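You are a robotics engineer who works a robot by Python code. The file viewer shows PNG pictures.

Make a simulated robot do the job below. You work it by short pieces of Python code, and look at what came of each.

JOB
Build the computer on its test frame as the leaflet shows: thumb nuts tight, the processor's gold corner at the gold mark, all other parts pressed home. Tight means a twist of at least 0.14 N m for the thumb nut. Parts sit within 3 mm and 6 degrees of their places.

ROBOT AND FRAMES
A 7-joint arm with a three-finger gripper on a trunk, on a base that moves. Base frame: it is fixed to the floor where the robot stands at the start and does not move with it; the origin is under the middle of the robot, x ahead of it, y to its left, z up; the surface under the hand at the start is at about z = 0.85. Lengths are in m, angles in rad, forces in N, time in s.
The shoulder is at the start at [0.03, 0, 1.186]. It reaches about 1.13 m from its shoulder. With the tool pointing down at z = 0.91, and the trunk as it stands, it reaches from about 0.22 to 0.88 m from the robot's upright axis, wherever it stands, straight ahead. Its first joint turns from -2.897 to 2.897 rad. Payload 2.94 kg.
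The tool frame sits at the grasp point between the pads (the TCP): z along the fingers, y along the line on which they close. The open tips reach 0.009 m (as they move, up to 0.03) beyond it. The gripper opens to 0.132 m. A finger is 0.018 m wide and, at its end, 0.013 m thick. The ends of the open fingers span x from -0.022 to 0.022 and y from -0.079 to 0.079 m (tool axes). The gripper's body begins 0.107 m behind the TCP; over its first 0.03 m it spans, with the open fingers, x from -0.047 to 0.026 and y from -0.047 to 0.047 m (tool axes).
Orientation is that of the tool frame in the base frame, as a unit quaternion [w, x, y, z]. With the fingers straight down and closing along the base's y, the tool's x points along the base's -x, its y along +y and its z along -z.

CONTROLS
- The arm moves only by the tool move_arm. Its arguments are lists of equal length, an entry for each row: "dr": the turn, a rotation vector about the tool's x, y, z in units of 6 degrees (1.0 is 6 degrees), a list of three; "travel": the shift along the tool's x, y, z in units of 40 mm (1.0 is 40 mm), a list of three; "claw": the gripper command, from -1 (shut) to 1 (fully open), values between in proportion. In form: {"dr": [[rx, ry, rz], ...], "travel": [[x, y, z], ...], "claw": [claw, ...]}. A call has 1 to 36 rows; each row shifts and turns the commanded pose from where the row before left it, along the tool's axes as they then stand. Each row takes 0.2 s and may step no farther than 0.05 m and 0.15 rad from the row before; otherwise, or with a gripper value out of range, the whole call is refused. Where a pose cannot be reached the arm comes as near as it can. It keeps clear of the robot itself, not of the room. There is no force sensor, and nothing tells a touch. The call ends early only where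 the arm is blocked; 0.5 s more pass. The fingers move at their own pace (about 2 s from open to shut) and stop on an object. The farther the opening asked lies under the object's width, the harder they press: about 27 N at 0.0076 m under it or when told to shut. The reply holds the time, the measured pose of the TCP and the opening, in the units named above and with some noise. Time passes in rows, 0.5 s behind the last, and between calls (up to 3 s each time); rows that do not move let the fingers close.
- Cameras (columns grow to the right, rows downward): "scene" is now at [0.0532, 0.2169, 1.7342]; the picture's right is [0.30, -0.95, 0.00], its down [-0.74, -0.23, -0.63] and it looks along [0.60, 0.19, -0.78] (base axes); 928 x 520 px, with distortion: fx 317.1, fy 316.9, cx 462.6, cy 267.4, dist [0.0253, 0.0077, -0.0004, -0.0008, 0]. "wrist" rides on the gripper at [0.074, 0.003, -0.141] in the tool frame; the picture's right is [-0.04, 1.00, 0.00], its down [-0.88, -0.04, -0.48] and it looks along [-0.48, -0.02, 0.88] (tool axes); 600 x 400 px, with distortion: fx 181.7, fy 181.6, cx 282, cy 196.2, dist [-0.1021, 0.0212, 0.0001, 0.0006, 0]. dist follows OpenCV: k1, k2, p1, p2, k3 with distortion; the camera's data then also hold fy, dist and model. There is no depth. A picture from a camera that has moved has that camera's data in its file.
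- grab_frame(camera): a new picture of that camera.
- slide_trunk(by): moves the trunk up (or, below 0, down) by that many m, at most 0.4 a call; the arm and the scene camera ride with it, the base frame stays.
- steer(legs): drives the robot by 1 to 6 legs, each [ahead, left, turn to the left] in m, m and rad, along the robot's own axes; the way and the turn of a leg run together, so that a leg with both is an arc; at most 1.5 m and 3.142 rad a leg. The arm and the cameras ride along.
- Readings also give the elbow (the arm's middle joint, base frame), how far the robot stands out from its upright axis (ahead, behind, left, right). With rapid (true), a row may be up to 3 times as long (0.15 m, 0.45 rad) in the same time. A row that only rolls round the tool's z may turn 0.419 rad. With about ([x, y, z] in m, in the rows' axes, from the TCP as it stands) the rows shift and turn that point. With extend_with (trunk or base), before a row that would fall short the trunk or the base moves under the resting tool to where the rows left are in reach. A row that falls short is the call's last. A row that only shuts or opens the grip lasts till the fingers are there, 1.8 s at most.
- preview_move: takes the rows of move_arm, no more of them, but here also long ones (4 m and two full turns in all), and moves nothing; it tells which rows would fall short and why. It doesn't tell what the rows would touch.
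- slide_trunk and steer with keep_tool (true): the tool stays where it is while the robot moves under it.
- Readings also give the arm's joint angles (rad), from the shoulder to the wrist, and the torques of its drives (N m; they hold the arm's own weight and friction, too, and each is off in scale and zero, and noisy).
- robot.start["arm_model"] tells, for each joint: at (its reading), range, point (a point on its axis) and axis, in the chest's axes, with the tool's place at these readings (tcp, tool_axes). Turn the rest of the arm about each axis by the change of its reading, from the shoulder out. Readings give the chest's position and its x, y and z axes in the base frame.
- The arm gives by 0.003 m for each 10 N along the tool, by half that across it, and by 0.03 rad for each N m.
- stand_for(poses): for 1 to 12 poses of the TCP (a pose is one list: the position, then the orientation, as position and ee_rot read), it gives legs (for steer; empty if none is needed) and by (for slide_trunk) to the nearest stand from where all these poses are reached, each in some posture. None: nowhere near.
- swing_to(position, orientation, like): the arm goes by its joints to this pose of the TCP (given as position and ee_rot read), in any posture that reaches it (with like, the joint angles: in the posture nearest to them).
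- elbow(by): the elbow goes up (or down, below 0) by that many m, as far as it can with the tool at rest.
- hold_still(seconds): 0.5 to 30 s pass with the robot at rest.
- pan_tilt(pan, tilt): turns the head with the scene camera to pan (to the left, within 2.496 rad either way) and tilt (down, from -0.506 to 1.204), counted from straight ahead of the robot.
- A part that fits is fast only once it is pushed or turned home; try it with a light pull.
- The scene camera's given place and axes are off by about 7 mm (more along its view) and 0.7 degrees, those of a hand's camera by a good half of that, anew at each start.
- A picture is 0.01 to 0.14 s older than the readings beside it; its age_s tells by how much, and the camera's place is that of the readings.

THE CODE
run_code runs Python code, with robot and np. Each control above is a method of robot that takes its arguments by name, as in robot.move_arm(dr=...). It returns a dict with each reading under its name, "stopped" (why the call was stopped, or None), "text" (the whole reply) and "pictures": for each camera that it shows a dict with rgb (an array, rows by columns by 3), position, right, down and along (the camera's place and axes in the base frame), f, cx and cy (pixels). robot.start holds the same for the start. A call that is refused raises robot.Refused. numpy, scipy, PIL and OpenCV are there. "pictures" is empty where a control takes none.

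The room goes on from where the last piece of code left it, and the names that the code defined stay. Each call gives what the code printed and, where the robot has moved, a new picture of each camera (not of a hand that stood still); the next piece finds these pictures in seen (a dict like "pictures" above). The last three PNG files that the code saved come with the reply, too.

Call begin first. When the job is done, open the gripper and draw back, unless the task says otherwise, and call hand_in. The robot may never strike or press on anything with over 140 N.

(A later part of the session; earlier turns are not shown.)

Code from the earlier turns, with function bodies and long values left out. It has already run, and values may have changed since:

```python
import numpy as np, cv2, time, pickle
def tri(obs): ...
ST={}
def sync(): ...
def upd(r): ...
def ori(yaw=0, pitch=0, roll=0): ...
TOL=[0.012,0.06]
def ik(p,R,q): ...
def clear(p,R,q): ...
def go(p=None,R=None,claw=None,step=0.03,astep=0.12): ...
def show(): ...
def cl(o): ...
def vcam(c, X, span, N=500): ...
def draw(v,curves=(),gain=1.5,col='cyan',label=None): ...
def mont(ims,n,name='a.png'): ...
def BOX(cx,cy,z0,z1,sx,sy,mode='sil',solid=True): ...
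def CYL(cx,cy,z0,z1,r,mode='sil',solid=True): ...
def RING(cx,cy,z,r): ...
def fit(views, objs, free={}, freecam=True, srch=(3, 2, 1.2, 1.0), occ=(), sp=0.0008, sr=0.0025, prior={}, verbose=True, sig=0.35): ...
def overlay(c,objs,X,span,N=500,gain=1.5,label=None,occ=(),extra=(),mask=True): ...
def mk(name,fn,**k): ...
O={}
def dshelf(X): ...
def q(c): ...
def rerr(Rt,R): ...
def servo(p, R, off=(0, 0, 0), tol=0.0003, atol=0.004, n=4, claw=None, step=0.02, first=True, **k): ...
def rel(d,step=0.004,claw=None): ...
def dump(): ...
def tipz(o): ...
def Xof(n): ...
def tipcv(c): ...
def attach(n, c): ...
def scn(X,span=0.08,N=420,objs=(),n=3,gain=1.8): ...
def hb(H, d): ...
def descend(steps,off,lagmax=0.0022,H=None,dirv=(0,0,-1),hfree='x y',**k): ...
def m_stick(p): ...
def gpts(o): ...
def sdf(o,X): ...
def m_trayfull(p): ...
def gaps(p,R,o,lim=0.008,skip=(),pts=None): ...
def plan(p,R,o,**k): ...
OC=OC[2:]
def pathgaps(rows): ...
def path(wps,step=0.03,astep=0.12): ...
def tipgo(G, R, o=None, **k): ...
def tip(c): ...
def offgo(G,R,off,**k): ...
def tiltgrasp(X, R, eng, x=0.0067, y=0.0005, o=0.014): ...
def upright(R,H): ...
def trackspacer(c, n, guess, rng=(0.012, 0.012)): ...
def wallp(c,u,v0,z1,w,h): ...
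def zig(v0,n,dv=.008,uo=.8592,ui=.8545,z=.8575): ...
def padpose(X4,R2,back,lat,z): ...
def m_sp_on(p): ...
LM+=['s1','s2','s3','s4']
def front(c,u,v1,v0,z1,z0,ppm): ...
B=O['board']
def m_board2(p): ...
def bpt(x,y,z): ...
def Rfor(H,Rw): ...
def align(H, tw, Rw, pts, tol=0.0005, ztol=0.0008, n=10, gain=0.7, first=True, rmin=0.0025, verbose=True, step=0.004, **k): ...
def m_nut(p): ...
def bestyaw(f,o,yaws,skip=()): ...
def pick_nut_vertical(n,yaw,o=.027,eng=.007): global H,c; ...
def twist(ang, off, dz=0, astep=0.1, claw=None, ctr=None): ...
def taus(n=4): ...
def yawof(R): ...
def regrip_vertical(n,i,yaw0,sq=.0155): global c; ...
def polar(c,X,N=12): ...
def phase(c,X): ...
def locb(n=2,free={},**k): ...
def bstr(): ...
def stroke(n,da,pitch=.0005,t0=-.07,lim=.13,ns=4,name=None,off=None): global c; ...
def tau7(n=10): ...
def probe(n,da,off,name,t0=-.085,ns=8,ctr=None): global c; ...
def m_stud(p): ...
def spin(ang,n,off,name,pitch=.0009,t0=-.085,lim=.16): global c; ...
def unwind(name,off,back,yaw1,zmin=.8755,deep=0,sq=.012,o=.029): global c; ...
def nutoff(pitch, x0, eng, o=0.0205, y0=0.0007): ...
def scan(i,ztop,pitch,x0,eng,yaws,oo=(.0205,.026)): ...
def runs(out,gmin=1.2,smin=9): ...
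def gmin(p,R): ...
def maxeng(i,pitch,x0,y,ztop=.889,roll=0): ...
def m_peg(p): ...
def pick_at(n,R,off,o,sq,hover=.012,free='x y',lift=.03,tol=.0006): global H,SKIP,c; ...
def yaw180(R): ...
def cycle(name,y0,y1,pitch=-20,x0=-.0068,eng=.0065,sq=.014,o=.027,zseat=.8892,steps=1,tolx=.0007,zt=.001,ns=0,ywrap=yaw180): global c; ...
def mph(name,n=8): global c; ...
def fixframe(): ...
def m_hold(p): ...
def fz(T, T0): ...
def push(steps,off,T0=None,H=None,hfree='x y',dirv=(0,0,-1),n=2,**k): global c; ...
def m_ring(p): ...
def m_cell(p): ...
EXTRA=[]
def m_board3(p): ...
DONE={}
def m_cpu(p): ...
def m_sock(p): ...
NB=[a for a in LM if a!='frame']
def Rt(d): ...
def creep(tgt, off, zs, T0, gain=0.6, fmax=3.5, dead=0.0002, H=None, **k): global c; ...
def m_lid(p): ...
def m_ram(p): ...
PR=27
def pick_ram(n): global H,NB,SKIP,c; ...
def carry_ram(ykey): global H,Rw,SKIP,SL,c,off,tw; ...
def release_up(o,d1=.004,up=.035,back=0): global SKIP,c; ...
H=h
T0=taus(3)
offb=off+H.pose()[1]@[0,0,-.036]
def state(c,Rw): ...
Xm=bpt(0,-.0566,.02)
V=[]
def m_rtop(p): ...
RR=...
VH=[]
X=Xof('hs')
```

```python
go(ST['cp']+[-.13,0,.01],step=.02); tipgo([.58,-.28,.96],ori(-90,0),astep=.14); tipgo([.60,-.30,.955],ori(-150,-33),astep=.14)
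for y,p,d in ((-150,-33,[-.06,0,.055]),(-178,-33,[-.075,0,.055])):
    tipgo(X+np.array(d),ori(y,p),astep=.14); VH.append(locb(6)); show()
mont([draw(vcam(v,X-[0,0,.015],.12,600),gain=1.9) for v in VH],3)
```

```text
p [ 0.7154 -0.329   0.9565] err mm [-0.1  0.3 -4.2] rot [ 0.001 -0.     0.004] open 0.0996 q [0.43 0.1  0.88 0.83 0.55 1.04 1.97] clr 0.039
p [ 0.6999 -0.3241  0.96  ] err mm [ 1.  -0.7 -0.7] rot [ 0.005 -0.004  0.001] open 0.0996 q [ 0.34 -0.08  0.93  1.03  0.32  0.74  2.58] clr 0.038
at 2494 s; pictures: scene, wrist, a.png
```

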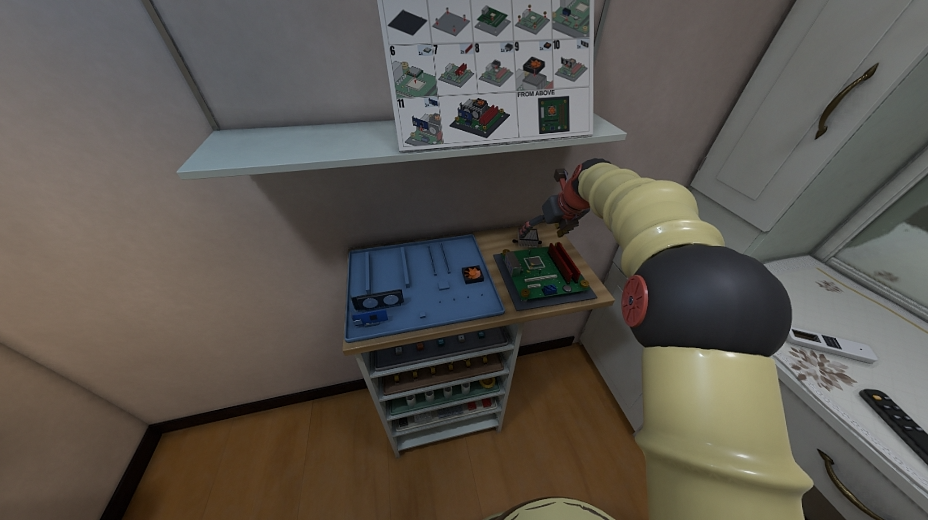

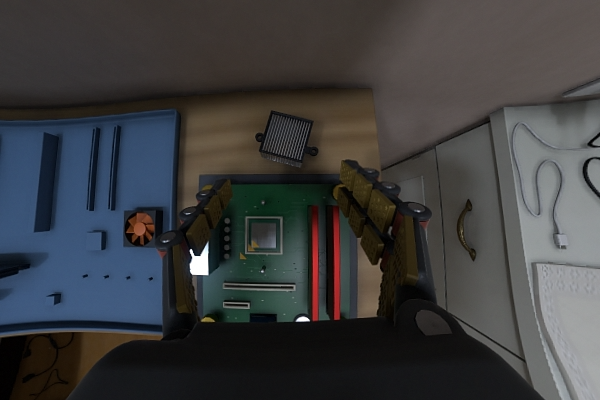

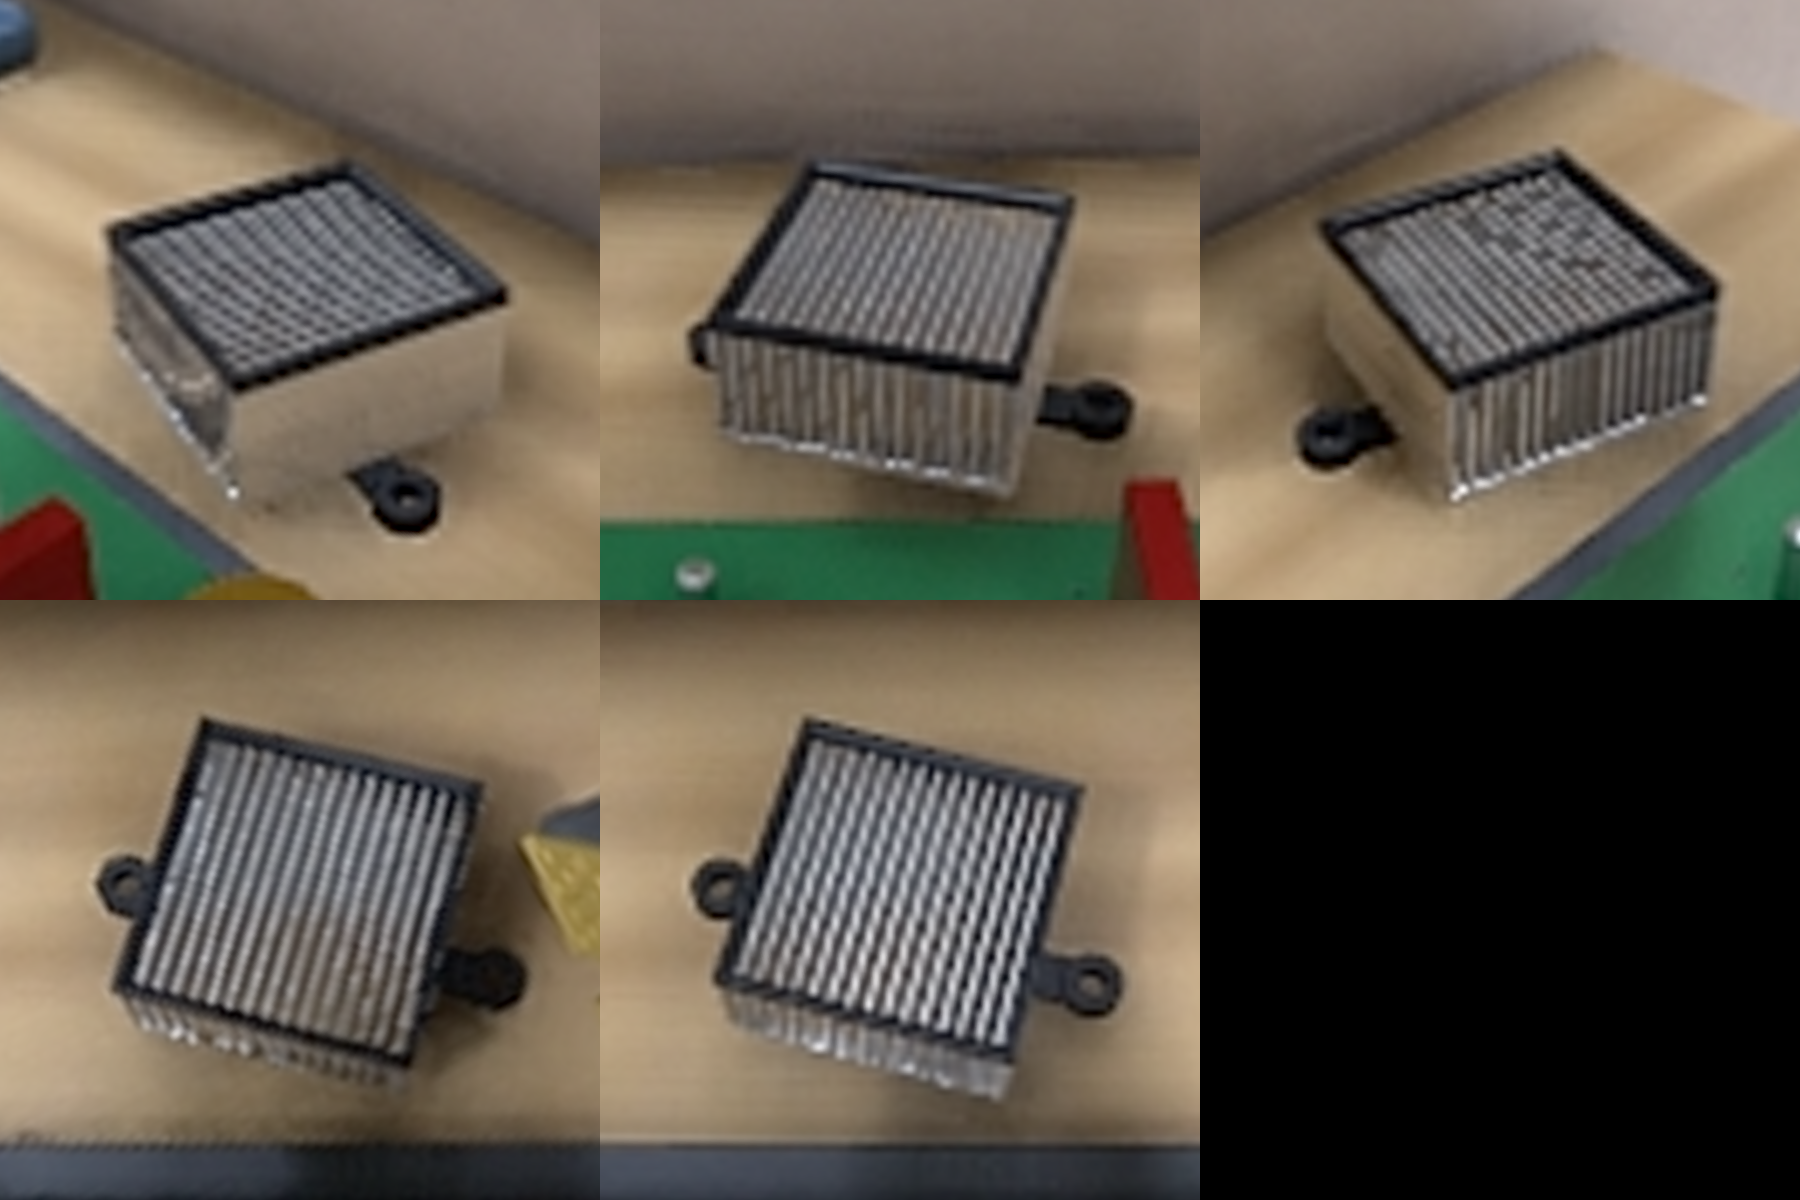

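```python
def m_hs(p):
    g=[BOX(0,0,-p['rh'],0,p['s'],p['s'],'topsil'),BOX(0,0,-p['h'],-p['rh'],p['s'],p['s'],'none')]
    for sg in(-1,1): g+=[CYL(0,sg*p['d'],-p['ez']-p['eh'],-p['ez'],p['er'],'sil'),RING(0,sg*p['d'],-p['ez'],p['ei'])]
    return g
HS=mk('hs',m_hs,x=786,y=-323,z=884,rz=-13,s=56,h=33,rh=3,d=41,ez=29,eh=4,er=7,ei=3); O['hs']=HS
# coarse start from rim corners in the last two views
v1=vcam(VH[4],X-[0,0,.015],.12,600); v2=vcam(VH[1],X-[0,0,.015],.12,600); v3=vcam(VH[0],X-[0,0,.015],.12,600); v4=vcam(VH[2],X-[0,0,.015],.12,600)
cs=[tri([(v1,(205,118)),(v2,(212,157)),(v3,(347,160)),(v4,(357,148))])[0] if False else None]
for obs in ([(v1,(205,118)),(v2,(212,157)),(v4,(120,220))],[(v1,(484,192)),(v2,(474,197)),(v3,(508,292))],[(v1,(410,455)),(v2,(421,372)),(v3,(236,385))],[(v1,(118,380)),(v2,(112,328)),(v4,(255,380))],[(v1,(122,287)),(v4,(130,430))],[(v1,(493,383)),(v2,(503,402)),(v3,(407,494))]):
    print(tri(obs))
```

```text
(array([ 0.8194, -0.3045,  0.8839]), [array([1.6, 3.5]), array([0.2, 1.1]), array([-3.8, -3.2])])
(array([ 0.8046, -0.3595,  0.8823]), [array([ 0.1, -2.3]), array([1.9, 4.1]), array([-1.2, -3.1])])
(array([ 0.7508, -0.3436,  0.881 ]), [array([1.8, 1.5]), array([-2.,  3.]), array([ 2.5, -3.6])])
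(array([ 0.7643, -0.2894,  0.882 ]), [array([0.4, 4.9]), array([ 3.3, -4.5]), array([-3.9,  2.3])])
(array([ 0.7954, -0.285 ,  0.8546]), [array([1.1, 2.1]), array([-2.3, -1.2])])
(array([ 0.7742, -0.3636,  0.8534]), [array([1.5, 0.6]), array([-1.4,  2.2]), array([ 1.3, -2.5])])
at 2494 s; pictures: none, as the robot has not moved
```

```python
HS.par.update(x=.7848,y=-.3243,z=.8825,rz=np.radians(-15.2),s=.0565,h=.0325,ez=.0285)
fit(VH,[O[k] for k in NB]+[HS],{'hs':'x y z rz s d ez eh er ei'},srch=(2,1.2,.8),sp=.0007,sr=.0025,occ=OC)
mont([overlay(v,[HS],X-[0,0,.015],.12,N=600,gain=1.9) for v in VH],3)
```

```text
hs x=785.46(0.16) y=-323.61(0.09) z=883.37(0.24) rz=-15.61(0.13)d s=57.78(0.26) d=40.86(0.13) ez=28.94(0.31) eh=4.77(0.42) er=6.38(0.13) ei=2.54(0.18) n 512 med 0.11
at 2494 s; pictures: a.png
```

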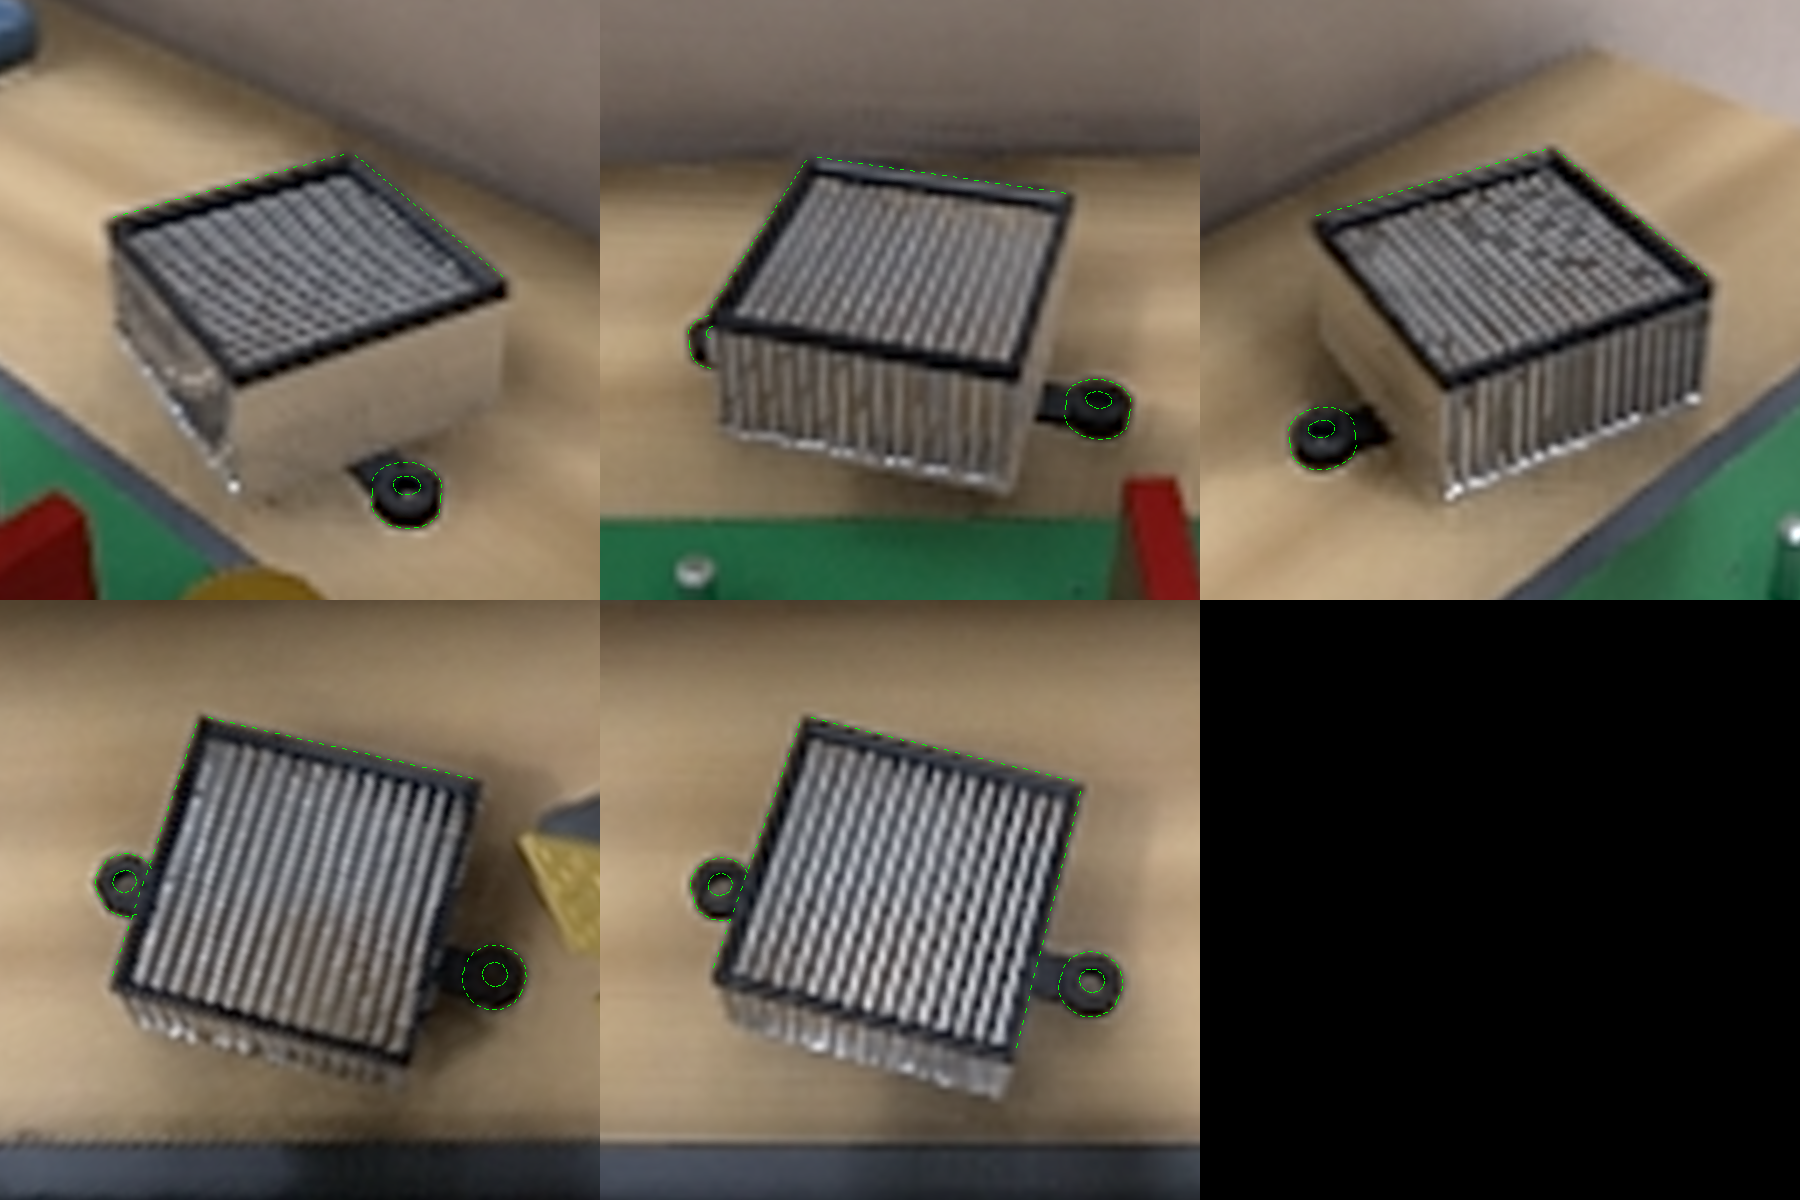

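```python
tipgo([.60,-.30,.955],ori(-150,-20),astep=.14); r=upd(robot.elbow(by=-0.15)); sync(); show(); print(ST['elbow'])
PH=-34; OFFH=nutoff(PH,-.0048,.018,o=.057,y0=.0008); X=Xof('hs'); yp=np.degrees(HS.par['rz'])-90; print(yp,OFFH)
qq=ST['q'].copy()
for y,d in ((-170,[-.06,0,.05]),(-170,[0,0,.034]),(-150,[0,0,.034]),(-130,[0,0,.034]),(yp,[0,0,.034]),(yp,[0,0,0]),(yp,[0,0,.012]),(-140,[0,0,.012]),(-180,[0,0,.012]),(-180,[-.01,0,.046]),(-180,[-.128,.028,.046]),(-180,[-.128,.028,.0336])):
    R=ori(y,PH); p=X+np.array(d)-R@OFFH; qq=ik(p,R,qq); print(round(y),d,'clr %.3f'%clear(p,R,qq),'dome %.3f'%(dshelf(p-.268*R[:,2])[0]-.046),np.round(qq,2),gaps(p,R,.068,skip={'hs'} if d[2]<.03 or y==-180 else ()))
```

```text
p [ 0.5934 -0.3033  0.9732] err mm [0. 0. 0.] rot [0. 0. 0.] open 0.0996 q [ 0.4  -0.38  1.66  0.24  0.29  1.41  2.19] clr 0.048
[ 0.1354 -0.1881  1.1647]
-105.60884005974334 [0.0053 0.0008 0.0153]
-170 [-0.06, 0, 0.05] clr 0.056 dome 0.069 [ 0.36 -0.16  1.62  0.14  0.34  1.04  2.5 ] {}
-170 [0, 0, 0.034] clr 0.027 dome 0.027 [0.33 0.11 1.43 0.06 0.32 1.03 2.53] {}
-150 [0, 0, 0.034] clr 0.017 dome 0.017 [0.39 0.28 1.28 0.02 0.49 1.22 2.13] {}
-130 [0, 0, 0.034] clr 0.009 dome 0.009 [ 0.43  0.54  1.01 -0.03  0.57  1.47  1.82] {'hs': 7.2}
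-106 [0, 0, 0.034] clr 0.009 dome 0.009 [ 0.43  1.02  0.4  -0.01  0.6   1.8   1.52] {}
-106 [0, 0, 0] clr 0.043 dome 0.043 [ 0.43  0.99  0.51 -0.05  0.59  1.76  1.5 ] {'table': 6.6, 'frame': 7.3}
-106 [0, 0, 0.012] clr 0.031 dome 0.031 [ 0.43  1.    0.48 -0.04  0.6   1.77  1.5 ] {}
-140 [0, 0, 0.012] clr 0.032 dome 0.032 [ 0.41  0.51  1.28 -0.34  0.53  1.43  2.01] {}
-180 [0, 0, 0.012] clr 0.046 dome 0.046 [ 0.29  0.2   1.68 -0.4   0.18  1.1   2.81] {}
-180 [-0.01, 0, 0.046] clr 0.028 dome 0.028 [ 0.3   0.15  1.67 -0.4   0.18  1.16  2.81] {}
-180 [-0.128, 0.028, 0.046] clr 0.075 dome 0.137 [ 0.31 -0.35  2.22 -0.51  0.19  1.21  2.81] {}
-180 [-0.128, 0.028, 0.0336] clr 0.085 dome 0.140 [ 0.31 -0.35  2.24 -0.51  0.19  1.19  2.8 ] {'board': 2.3}
at 2497 s; pictures: scene, wrist
```

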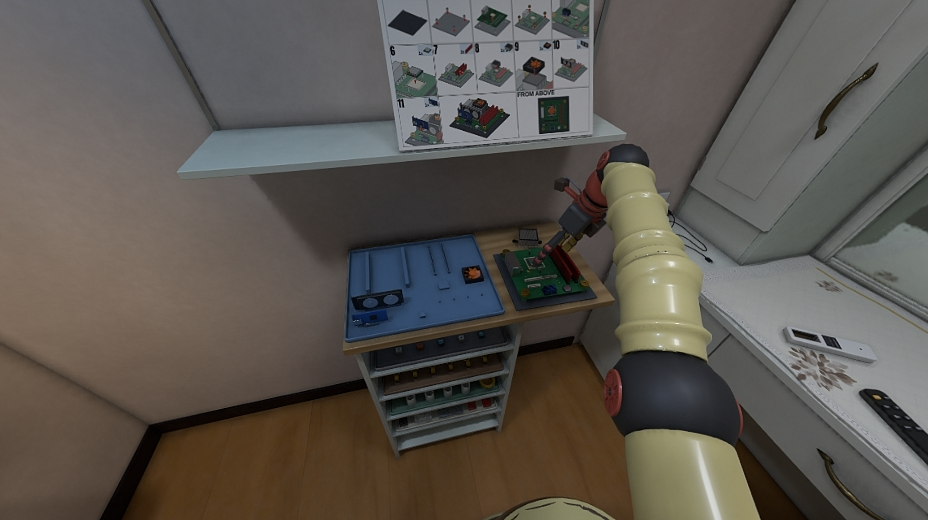

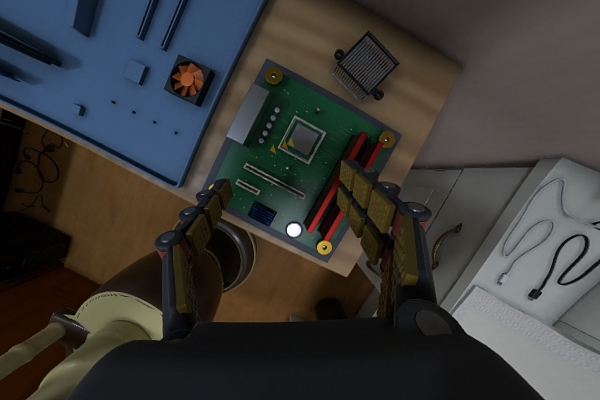

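```python
import inspect, os, glob
fs=sorted(glob.glob('/workdir/runs/start0/lib*.py'),key=lambda s:int(''.join(ch for ch in os.path.basename(s) if ch.isdigit())))
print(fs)
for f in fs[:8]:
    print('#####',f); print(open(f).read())
```

```text
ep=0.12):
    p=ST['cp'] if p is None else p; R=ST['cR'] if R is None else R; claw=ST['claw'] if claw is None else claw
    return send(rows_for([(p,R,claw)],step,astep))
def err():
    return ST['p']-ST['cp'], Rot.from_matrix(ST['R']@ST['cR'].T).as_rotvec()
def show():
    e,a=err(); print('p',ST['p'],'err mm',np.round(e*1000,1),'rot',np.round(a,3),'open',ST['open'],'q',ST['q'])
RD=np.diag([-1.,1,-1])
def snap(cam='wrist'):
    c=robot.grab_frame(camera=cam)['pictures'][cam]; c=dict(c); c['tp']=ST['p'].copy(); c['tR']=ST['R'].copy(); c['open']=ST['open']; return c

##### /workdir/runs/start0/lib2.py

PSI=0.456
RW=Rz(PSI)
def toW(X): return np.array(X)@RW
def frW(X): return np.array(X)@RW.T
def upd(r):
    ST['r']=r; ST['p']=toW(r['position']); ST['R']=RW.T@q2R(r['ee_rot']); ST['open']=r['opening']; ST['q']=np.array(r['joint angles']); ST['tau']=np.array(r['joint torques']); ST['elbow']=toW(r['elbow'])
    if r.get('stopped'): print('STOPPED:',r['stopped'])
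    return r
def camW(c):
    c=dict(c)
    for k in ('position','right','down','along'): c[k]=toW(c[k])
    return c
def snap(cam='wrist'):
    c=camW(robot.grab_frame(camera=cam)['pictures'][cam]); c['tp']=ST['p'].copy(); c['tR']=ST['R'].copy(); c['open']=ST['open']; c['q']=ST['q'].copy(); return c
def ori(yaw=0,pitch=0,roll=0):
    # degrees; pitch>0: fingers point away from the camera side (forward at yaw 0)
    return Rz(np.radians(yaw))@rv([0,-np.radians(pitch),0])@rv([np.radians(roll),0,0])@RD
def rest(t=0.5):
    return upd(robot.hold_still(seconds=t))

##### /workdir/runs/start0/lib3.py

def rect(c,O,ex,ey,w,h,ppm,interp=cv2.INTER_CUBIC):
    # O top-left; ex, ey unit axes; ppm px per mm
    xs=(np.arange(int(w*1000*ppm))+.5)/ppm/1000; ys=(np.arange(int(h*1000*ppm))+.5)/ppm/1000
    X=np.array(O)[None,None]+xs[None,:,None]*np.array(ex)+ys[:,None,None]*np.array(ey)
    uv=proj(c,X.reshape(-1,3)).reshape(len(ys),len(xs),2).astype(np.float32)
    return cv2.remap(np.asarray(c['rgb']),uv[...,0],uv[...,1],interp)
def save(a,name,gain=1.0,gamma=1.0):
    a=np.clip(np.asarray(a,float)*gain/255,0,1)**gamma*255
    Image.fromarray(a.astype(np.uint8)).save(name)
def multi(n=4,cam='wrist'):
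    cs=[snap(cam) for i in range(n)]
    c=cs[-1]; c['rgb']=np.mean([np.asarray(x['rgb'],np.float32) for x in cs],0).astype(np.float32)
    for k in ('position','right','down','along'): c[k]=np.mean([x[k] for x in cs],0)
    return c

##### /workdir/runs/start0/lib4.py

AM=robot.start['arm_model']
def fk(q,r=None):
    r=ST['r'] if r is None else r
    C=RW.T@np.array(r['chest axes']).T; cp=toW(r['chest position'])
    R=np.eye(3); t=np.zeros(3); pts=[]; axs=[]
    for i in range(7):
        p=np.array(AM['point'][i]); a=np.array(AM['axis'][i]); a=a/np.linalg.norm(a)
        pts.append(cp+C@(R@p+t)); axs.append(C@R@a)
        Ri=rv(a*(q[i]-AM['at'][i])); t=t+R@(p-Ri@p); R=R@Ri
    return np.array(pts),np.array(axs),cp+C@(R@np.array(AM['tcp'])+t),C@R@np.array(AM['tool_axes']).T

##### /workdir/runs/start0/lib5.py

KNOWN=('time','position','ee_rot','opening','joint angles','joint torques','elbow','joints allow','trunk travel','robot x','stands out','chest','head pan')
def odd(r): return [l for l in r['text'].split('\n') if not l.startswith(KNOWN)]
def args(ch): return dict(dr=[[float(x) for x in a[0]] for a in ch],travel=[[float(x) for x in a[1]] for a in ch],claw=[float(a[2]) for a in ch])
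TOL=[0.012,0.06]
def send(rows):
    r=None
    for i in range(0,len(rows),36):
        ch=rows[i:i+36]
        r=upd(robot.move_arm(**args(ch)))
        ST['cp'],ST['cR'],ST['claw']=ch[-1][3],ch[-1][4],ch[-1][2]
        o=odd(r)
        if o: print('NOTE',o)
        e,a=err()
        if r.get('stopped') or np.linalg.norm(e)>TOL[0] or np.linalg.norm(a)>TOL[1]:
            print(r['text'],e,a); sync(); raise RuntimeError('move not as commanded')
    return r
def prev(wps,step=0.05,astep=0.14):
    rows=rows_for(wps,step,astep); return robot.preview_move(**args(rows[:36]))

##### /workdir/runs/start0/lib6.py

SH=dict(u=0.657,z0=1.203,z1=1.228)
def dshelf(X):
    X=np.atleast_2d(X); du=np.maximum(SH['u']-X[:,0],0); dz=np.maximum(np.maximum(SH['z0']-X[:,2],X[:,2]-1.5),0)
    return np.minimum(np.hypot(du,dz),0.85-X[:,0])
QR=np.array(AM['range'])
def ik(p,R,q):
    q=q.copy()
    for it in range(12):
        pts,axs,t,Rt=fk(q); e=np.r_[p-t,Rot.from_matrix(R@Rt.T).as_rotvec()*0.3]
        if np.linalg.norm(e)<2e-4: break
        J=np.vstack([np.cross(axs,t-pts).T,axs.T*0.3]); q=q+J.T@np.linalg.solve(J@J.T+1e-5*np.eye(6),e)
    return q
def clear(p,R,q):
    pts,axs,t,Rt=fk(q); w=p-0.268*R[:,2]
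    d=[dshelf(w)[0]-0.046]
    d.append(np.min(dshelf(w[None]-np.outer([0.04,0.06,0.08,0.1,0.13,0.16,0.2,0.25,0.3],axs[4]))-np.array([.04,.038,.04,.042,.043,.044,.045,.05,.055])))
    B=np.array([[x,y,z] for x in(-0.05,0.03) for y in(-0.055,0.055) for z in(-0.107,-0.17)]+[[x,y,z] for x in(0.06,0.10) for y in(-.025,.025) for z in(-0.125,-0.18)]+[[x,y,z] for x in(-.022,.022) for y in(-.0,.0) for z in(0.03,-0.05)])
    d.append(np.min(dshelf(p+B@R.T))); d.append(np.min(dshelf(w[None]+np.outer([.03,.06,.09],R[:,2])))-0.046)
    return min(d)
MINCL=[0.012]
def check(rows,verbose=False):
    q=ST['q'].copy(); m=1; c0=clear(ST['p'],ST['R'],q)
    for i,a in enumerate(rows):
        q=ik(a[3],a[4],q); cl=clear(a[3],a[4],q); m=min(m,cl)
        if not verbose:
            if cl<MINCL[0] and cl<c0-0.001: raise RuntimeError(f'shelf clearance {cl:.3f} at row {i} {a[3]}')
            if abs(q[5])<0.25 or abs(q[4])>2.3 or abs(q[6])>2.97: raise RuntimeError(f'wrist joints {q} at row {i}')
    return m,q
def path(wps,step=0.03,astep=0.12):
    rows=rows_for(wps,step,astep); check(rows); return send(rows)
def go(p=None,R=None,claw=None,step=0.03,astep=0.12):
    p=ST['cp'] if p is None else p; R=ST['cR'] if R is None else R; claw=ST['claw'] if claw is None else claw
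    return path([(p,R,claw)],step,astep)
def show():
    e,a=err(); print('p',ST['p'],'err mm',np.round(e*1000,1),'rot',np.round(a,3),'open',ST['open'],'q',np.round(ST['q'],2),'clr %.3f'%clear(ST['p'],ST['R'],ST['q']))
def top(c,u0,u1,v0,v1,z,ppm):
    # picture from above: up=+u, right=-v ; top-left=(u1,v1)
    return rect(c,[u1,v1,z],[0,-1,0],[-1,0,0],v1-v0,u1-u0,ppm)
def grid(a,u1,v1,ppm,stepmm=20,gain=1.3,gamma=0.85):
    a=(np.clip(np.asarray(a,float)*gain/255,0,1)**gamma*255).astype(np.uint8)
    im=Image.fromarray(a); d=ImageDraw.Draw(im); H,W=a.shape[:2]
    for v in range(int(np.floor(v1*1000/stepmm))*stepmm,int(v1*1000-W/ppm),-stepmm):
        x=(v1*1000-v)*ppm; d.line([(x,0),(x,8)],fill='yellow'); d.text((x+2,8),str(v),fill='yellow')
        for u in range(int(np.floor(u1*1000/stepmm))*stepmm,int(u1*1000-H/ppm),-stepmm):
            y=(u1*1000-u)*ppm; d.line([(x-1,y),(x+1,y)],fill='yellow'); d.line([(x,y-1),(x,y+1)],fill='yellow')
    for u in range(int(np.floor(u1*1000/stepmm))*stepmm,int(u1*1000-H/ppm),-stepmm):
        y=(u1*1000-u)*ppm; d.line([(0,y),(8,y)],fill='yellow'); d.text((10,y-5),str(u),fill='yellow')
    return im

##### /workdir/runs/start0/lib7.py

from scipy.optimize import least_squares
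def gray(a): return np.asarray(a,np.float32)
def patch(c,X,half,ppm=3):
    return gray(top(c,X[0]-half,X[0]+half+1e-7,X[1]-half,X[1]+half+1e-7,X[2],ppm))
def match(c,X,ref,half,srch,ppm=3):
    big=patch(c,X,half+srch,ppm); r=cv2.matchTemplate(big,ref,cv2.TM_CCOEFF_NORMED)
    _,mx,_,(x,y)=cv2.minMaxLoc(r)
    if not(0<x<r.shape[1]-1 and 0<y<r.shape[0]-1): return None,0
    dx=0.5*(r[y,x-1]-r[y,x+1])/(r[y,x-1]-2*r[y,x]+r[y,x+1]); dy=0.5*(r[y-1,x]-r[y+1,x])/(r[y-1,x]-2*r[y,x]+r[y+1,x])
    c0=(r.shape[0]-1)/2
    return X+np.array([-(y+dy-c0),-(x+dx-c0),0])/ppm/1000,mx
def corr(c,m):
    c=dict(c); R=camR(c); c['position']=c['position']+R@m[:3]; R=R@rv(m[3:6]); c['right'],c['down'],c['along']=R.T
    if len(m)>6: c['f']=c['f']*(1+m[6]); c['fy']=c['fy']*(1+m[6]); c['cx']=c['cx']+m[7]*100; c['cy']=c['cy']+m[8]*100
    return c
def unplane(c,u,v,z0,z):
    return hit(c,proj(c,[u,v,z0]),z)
at 2497 s; pictures: none, as the robot has not moved
```

```python
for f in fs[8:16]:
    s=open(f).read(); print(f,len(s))
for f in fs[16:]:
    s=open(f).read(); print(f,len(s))
import re
def src(name):
    out=None
    for f in fs:
        s=open(f).read()
        for m in re.finditer(r'^def '+name+r'\(.*?(?=^\S|\Z)',s,flags=re.S|re.M):
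            out=m.group(0)
    return out
for n in ['mk','BOX','CYL','RING','RECT','Xof','fit','m_hs','m_fan']:
    print(src(n))
```

```text
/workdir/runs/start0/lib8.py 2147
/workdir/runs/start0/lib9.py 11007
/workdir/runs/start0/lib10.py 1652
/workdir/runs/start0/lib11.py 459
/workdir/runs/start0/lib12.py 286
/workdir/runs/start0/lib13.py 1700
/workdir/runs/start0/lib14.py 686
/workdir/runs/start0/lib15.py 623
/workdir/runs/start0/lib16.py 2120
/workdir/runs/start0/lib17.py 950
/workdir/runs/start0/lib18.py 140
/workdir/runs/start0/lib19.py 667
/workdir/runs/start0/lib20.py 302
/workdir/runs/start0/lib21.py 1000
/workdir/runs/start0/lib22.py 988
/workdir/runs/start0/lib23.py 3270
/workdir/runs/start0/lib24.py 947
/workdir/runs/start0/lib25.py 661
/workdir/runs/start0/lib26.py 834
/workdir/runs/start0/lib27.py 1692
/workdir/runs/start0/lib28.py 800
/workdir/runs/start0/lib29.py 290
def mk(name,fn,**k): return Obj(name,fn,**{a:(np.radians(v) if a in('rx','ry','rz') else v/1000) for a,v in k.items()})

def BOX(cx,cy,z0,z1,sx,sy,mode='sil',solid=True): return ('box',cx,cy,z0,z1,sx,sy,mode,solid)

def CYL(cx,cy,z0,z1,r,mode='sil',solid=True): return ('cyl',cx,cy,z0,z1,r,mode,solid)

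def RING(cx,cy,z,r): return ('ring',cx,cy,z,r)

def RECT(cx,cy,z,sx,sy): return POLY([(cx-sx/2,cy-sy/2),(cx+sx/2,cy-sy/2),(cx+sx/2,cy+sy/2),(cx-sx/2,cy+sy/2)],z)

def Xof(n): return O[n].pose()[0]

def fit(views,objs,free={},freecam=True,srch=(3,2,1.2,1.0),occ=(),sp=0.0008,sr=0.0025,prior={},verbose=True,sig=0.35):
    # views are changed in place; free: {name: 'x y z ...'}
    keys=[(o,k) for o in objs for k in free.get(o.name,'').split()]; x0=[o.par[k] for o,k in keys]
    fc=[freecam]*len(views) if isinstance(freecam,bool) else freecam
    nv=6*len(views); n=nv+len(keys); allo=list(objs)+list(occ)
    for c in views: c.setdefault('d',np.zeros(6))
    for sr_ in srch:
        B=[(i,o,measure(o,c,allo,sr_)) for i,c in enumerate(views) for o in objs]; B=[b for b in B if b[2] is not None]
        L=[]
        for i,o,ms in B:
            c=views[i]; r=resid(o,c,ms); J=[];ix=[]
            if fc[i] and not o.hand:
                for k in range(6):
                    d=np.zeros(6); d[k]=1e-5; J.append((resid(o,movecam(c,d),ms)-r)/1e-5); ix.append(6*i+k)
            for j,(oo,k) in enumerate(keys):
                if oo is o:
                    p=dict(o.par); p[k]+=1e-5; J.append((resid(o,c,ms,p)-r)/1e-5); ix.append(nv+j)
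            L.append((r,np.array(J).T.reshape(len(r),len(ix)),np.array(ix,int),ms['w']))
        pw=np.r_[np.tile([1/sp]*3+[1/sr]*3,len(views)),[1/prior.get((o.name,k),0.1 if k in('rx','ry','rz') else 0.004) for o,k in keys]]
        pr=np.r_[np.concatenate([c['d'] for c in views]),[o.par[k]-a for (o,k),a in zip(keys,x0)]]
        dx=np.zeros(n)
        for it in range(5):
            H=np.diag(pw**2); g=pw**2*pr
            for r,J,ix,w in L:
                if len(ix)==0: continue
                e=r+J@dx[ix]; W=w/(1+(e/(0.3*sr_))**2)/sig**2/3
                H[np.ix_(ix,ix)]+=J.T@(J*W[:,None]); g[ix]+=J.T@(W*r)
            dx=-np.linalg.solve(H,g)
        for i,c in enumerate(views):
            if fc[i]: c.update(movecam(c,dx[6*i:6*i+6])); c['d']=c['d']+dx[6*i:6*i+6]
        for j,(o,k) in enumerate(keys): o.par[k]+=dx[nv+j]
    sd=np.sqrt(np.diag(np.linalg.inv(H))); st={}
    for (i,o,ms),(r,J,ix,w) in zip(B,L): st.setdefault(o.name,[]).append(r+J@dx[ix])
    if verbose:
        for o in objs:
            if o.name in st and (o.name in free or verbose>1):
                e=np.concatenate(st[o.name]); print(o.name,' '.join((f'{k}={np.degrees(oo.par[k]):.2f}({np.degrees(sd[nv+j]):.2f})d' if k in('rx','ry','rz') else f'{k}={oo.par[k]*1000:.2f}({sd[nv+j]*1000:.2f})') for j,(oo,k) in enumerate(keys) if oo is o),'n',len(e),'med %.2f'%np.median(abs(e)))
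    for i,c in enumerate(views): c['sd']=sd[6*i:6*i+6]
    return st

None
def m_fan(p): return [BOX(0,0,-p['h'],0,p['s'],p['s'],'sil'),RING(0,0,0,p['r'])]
at 2497 s; pictures: none, as the robot has not moved
```

```python
for n in ['nutoff','loc','locb','servo','pick_at','attach','hb','Rfor','align','creep','push','fz','taus','release_up','offgo','cl','rel']:
    print(src(n))
```

```text
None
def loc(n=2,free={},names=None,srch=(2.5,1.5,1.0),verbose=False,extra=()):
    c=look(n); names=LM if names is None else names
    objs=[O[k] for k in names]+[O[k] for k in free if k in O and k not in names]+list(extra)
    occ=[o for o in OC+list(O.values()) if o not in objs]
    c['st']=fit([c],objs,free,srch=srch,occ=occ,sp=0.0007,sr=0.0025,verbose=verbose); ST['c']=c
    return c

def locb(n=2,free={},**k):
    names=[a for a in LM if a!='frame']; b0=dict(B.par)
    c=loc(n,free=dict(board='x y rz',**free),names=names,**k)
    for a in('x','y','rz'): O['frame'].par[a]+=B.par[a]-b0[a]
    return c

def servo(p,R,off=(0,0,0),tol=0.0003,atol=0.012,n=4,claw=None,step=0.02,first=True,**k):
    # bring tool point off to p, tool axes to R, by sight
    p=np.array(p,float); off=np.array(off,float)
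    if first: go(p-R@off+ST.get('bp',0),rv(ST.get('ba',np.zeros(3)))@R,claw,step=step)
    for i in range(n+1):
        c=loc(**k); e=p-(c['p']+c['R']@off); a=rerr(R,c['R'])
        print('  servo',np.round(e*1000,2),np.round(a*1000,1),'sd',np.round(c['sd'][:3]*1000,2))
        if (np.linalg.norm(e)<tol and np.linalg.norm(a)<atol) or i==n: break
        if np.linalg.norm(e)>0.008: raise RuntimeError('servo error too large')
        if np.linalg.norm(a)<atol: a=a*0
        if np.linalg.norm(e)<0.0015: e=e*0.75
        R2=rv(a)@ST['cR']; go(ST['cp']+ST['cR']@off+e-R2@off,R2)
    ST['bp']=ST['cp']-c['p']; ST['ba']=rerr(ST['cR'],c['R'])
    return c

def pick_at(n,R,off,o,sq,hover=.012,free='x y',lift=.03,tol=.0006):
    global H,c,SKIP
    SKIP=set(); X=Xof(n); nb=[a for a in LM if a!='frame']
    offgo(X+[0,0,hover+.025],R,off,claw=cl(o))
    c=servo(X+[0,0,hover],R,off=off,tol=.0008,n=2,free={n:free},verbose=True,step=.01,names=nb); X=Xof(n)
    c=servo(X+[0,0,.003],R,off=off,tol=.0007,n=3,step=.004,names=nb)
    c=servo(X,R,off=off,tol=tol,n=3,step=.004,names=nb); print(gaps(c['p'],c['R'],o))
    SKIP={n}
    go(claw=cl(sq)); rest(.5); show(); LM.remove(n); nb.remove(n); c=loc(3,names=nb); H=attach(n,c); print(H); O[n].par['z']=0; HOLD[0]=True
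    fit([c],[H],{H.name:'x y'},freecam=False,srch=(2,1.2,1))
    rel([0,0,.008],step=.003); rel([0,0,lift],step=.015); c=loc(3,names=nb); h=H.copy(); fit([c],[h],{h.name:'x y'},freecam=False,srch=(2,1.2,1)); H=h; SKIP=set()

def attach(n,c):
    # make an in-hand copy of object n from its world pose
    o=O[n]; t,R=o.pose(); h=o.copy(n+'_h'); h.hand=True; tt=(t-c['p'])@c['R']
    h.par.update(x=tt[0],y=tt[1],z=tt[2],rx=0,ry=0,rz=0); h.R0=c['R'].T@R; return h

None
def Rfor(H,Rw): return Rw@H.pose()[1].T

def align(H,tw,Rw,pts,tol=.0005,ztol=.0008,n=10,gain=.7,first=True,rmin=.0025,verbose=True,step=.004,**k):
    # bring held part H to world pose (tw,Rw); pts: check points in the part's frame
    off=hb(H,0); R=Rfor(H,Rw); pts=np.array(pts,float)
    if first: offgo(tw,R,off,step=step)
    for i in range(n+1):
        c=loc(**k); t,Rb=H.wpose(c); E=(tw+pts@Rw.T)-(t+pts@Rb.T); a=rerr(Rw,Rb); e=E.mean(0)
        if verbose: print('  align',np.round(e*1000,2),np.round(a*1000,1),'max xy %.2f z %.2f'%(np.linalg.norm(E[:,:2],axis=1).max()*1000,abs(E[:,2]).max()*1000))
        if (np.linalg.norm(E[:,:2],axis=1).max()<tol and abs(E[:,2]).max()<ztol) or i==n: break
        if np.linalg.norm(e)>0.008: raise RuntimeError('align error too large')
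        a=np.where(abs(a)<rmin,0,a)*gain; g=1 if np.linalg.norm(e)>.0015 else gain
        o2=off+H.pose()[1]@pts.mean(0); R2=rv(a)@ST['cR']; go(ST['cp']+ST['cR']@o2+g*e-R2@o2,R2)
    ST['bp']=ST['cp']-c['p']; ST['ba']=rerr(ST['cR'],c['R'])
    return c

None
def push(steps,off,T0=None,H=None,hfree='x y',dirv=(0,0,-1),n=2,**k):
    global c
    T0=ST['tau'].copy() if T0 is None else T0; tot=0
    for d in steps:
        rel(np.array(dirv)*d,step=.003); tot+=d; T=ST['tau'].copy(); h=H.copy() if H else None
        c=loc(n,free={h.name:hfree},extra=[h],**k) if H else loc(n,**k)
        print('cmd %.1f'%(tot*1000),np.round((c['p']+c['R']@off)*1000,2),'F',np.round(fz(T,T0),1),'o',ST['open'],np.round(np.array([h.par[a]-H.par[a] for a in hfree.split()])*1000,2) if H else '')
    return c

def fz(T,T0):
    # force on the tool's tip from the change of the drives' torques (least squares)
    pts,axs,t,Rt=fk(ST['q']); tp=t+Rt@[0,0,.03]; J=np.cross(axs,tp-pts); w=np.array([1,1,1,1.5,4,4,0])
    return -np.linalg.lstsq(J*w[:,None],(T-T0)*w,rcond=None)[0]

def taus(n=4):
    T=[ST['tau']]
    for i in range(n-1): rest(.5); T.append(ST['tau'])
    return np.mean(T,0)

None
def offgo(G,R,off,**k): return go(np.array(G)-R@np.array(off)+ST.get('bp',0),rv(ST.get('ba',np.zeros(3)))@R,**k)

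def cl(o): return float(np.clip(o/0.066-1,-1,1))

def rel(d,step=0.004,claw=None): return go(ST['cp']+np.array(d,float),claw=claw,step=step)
at 2497 s; pictures: none, as the robot has not moved
```

```python
for n in ['plan','gaps','overlay','draw','vcam','tipcv','scn','mont','tri','q','bpt','fixframe','twist','m_board3','bstr','dump','rows_for','sync','bestyaw','tipgo']:
    print(src(n))
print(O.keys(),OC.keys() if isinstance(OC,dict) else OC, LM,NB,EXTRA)
```

```text
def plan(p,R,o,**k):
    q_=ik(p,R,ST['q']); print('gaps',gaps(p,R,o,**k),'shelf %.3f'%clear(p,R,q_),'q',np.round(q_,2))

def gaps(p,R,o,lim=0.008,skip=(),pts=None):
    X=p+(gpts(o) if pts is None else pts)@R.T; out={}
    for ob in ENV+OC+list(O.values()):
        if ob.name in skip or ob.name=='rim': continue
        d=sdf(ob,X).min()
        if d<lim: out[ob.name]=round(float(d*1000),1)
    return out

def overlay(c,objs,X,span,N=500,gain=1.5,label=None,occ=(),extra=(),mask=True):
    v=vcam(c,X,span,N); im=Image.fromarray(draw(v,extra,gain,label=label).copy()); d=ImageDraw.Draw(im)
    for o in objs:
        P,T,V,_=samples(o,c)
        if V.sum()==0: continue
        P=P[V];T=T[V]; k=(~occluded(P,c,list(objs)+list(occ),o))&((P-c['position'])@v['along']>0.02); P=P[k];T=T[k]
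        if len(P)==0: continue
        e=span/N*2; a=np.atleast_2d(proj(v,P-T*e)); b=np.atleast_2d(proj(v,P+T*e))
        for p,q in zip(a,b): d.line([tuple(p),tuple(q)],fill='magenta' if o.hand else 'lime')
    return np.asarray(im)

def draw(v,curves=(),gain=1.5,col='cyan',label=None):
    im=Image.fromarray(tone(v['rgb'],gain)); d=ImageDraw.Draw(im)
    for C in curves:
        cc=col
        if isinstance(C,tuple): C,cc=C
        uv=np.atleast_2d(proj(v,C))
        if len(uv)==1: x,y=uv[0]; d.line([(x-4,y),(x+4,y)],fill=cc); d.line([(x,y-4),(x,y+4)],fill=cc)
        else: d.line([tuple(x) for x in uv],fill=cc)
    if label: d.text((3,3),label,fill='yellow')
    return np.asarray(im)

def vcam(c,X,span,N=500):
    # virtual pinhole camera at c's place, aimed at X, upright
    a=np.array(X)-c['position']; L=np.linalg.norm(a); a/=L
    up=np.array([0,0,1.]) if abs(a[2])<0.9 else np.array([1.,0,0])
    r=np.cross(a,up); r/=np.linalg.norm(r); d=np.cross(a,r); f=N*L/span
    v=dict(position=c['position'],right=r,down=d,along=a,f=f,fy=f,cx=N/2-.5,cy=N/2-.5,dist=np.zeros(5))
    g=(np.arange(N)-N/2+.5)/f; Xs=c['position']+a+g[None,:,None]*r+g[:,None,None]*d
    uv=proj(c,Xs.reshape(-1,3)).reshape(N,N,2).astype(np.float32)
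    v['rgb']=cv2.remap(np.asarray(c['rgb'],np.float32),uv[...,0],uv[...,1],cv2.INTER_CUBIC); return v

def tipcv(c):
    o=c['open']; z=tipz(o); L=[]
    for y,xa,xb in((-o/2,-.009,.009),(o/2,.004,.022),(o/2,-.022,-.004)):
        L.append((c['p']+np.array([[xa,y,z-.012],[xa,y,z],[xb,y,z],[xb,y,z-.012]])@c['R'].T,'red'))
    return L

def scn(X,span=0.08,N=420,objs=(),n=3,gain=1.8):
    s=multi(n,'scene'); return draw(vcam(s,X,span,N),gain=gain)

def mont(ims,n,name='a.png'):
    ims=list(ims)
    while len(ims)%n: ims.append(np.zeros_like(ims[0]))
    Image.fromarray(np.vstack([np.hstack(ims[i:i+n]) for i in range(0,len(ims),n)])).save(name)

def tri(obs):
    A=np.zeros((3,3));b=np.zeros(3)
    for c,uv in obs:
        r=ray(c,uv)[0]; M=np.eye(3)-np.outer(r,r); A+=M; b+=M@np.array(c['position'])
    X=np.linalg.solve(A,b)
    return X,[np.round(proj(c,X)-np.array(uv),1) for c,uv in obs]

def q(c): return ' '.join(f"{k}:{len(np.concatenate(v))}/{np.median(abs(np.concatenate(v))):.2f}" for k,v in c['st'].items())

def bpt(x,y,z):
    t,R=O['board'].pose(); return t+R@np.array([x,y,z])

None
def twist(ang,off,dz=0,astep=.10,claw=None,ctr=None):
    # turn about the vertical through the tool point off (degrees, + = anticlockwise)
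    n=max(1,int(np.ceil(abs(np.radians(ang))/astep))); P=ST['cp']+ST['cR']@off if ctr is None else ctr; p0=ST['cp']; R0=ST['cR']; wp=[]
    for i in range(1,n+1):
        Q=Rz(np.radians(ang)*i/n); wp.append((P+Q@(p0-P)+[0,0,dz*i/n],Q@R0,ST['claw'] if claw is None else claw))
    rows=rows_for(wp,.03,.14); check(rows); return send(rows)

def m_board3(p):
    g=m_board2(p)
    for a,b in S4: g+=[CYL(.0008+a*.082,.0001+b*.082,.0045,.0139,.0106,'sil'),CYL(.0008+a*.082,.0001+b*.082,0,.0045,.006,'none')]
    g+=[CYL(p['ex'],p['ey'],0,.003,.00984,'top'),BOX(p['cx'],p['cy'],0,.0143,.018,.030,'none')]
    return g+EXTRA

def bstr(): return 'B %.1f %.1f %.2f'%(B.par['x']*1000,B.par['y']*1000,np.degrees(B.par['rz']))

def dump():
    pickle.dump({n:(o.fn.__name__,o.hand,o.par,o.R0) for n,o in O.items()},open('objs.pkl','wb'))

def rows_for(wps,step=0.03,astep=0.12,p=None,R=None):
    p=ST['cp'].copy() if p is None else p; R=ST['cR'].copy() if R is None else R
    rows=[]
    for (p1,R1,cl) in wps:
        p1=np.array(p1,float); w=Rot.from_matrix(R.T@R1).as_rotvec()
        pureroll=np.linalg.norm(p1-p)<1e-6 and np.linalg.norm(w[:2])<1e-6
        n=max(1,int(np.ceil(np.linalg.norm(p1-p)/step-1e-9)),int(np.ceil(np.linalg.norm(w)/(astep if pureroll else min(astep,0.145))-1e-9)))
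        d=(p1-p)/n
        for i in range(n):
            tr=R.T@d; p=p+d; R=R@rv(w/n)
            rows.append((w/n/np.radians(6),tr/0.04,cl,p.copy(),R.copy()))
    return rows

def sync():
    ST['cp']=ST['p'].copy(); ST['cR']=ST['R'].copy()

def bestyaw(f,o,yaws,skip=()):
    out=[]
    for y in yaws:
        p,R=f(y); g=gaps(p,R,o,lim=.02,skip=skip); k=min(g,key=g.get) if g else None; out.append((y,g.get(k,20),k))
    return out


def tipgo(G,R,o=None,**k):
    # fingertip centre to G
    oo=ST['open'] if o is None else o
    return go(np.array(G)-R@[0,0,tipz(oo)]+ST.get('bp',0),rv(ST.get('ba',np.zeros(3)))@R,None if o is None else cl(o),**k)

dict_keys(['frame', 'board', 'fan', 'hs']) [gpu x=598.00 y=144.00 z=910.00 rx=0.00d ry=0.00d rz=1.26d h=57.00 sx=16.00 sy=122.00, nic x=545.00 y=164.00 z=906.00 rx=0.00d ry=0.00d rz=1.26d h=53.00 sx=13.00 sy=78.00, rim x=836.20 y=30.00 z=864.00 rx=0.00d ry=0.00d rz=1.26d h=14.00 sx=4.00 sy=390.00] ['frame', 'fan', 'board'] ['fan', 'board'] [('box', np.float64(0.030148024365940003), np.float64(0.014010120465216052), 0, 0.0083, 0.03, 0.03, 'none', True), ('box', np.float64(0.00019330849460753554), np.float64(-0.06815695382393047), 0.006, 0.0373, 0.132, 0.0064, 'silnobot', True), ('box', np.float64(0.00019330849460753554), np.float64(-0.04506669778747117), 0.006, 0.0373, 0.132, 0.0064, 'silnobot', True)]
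at 2497 s; pictures: none, as the robot has not moved
```

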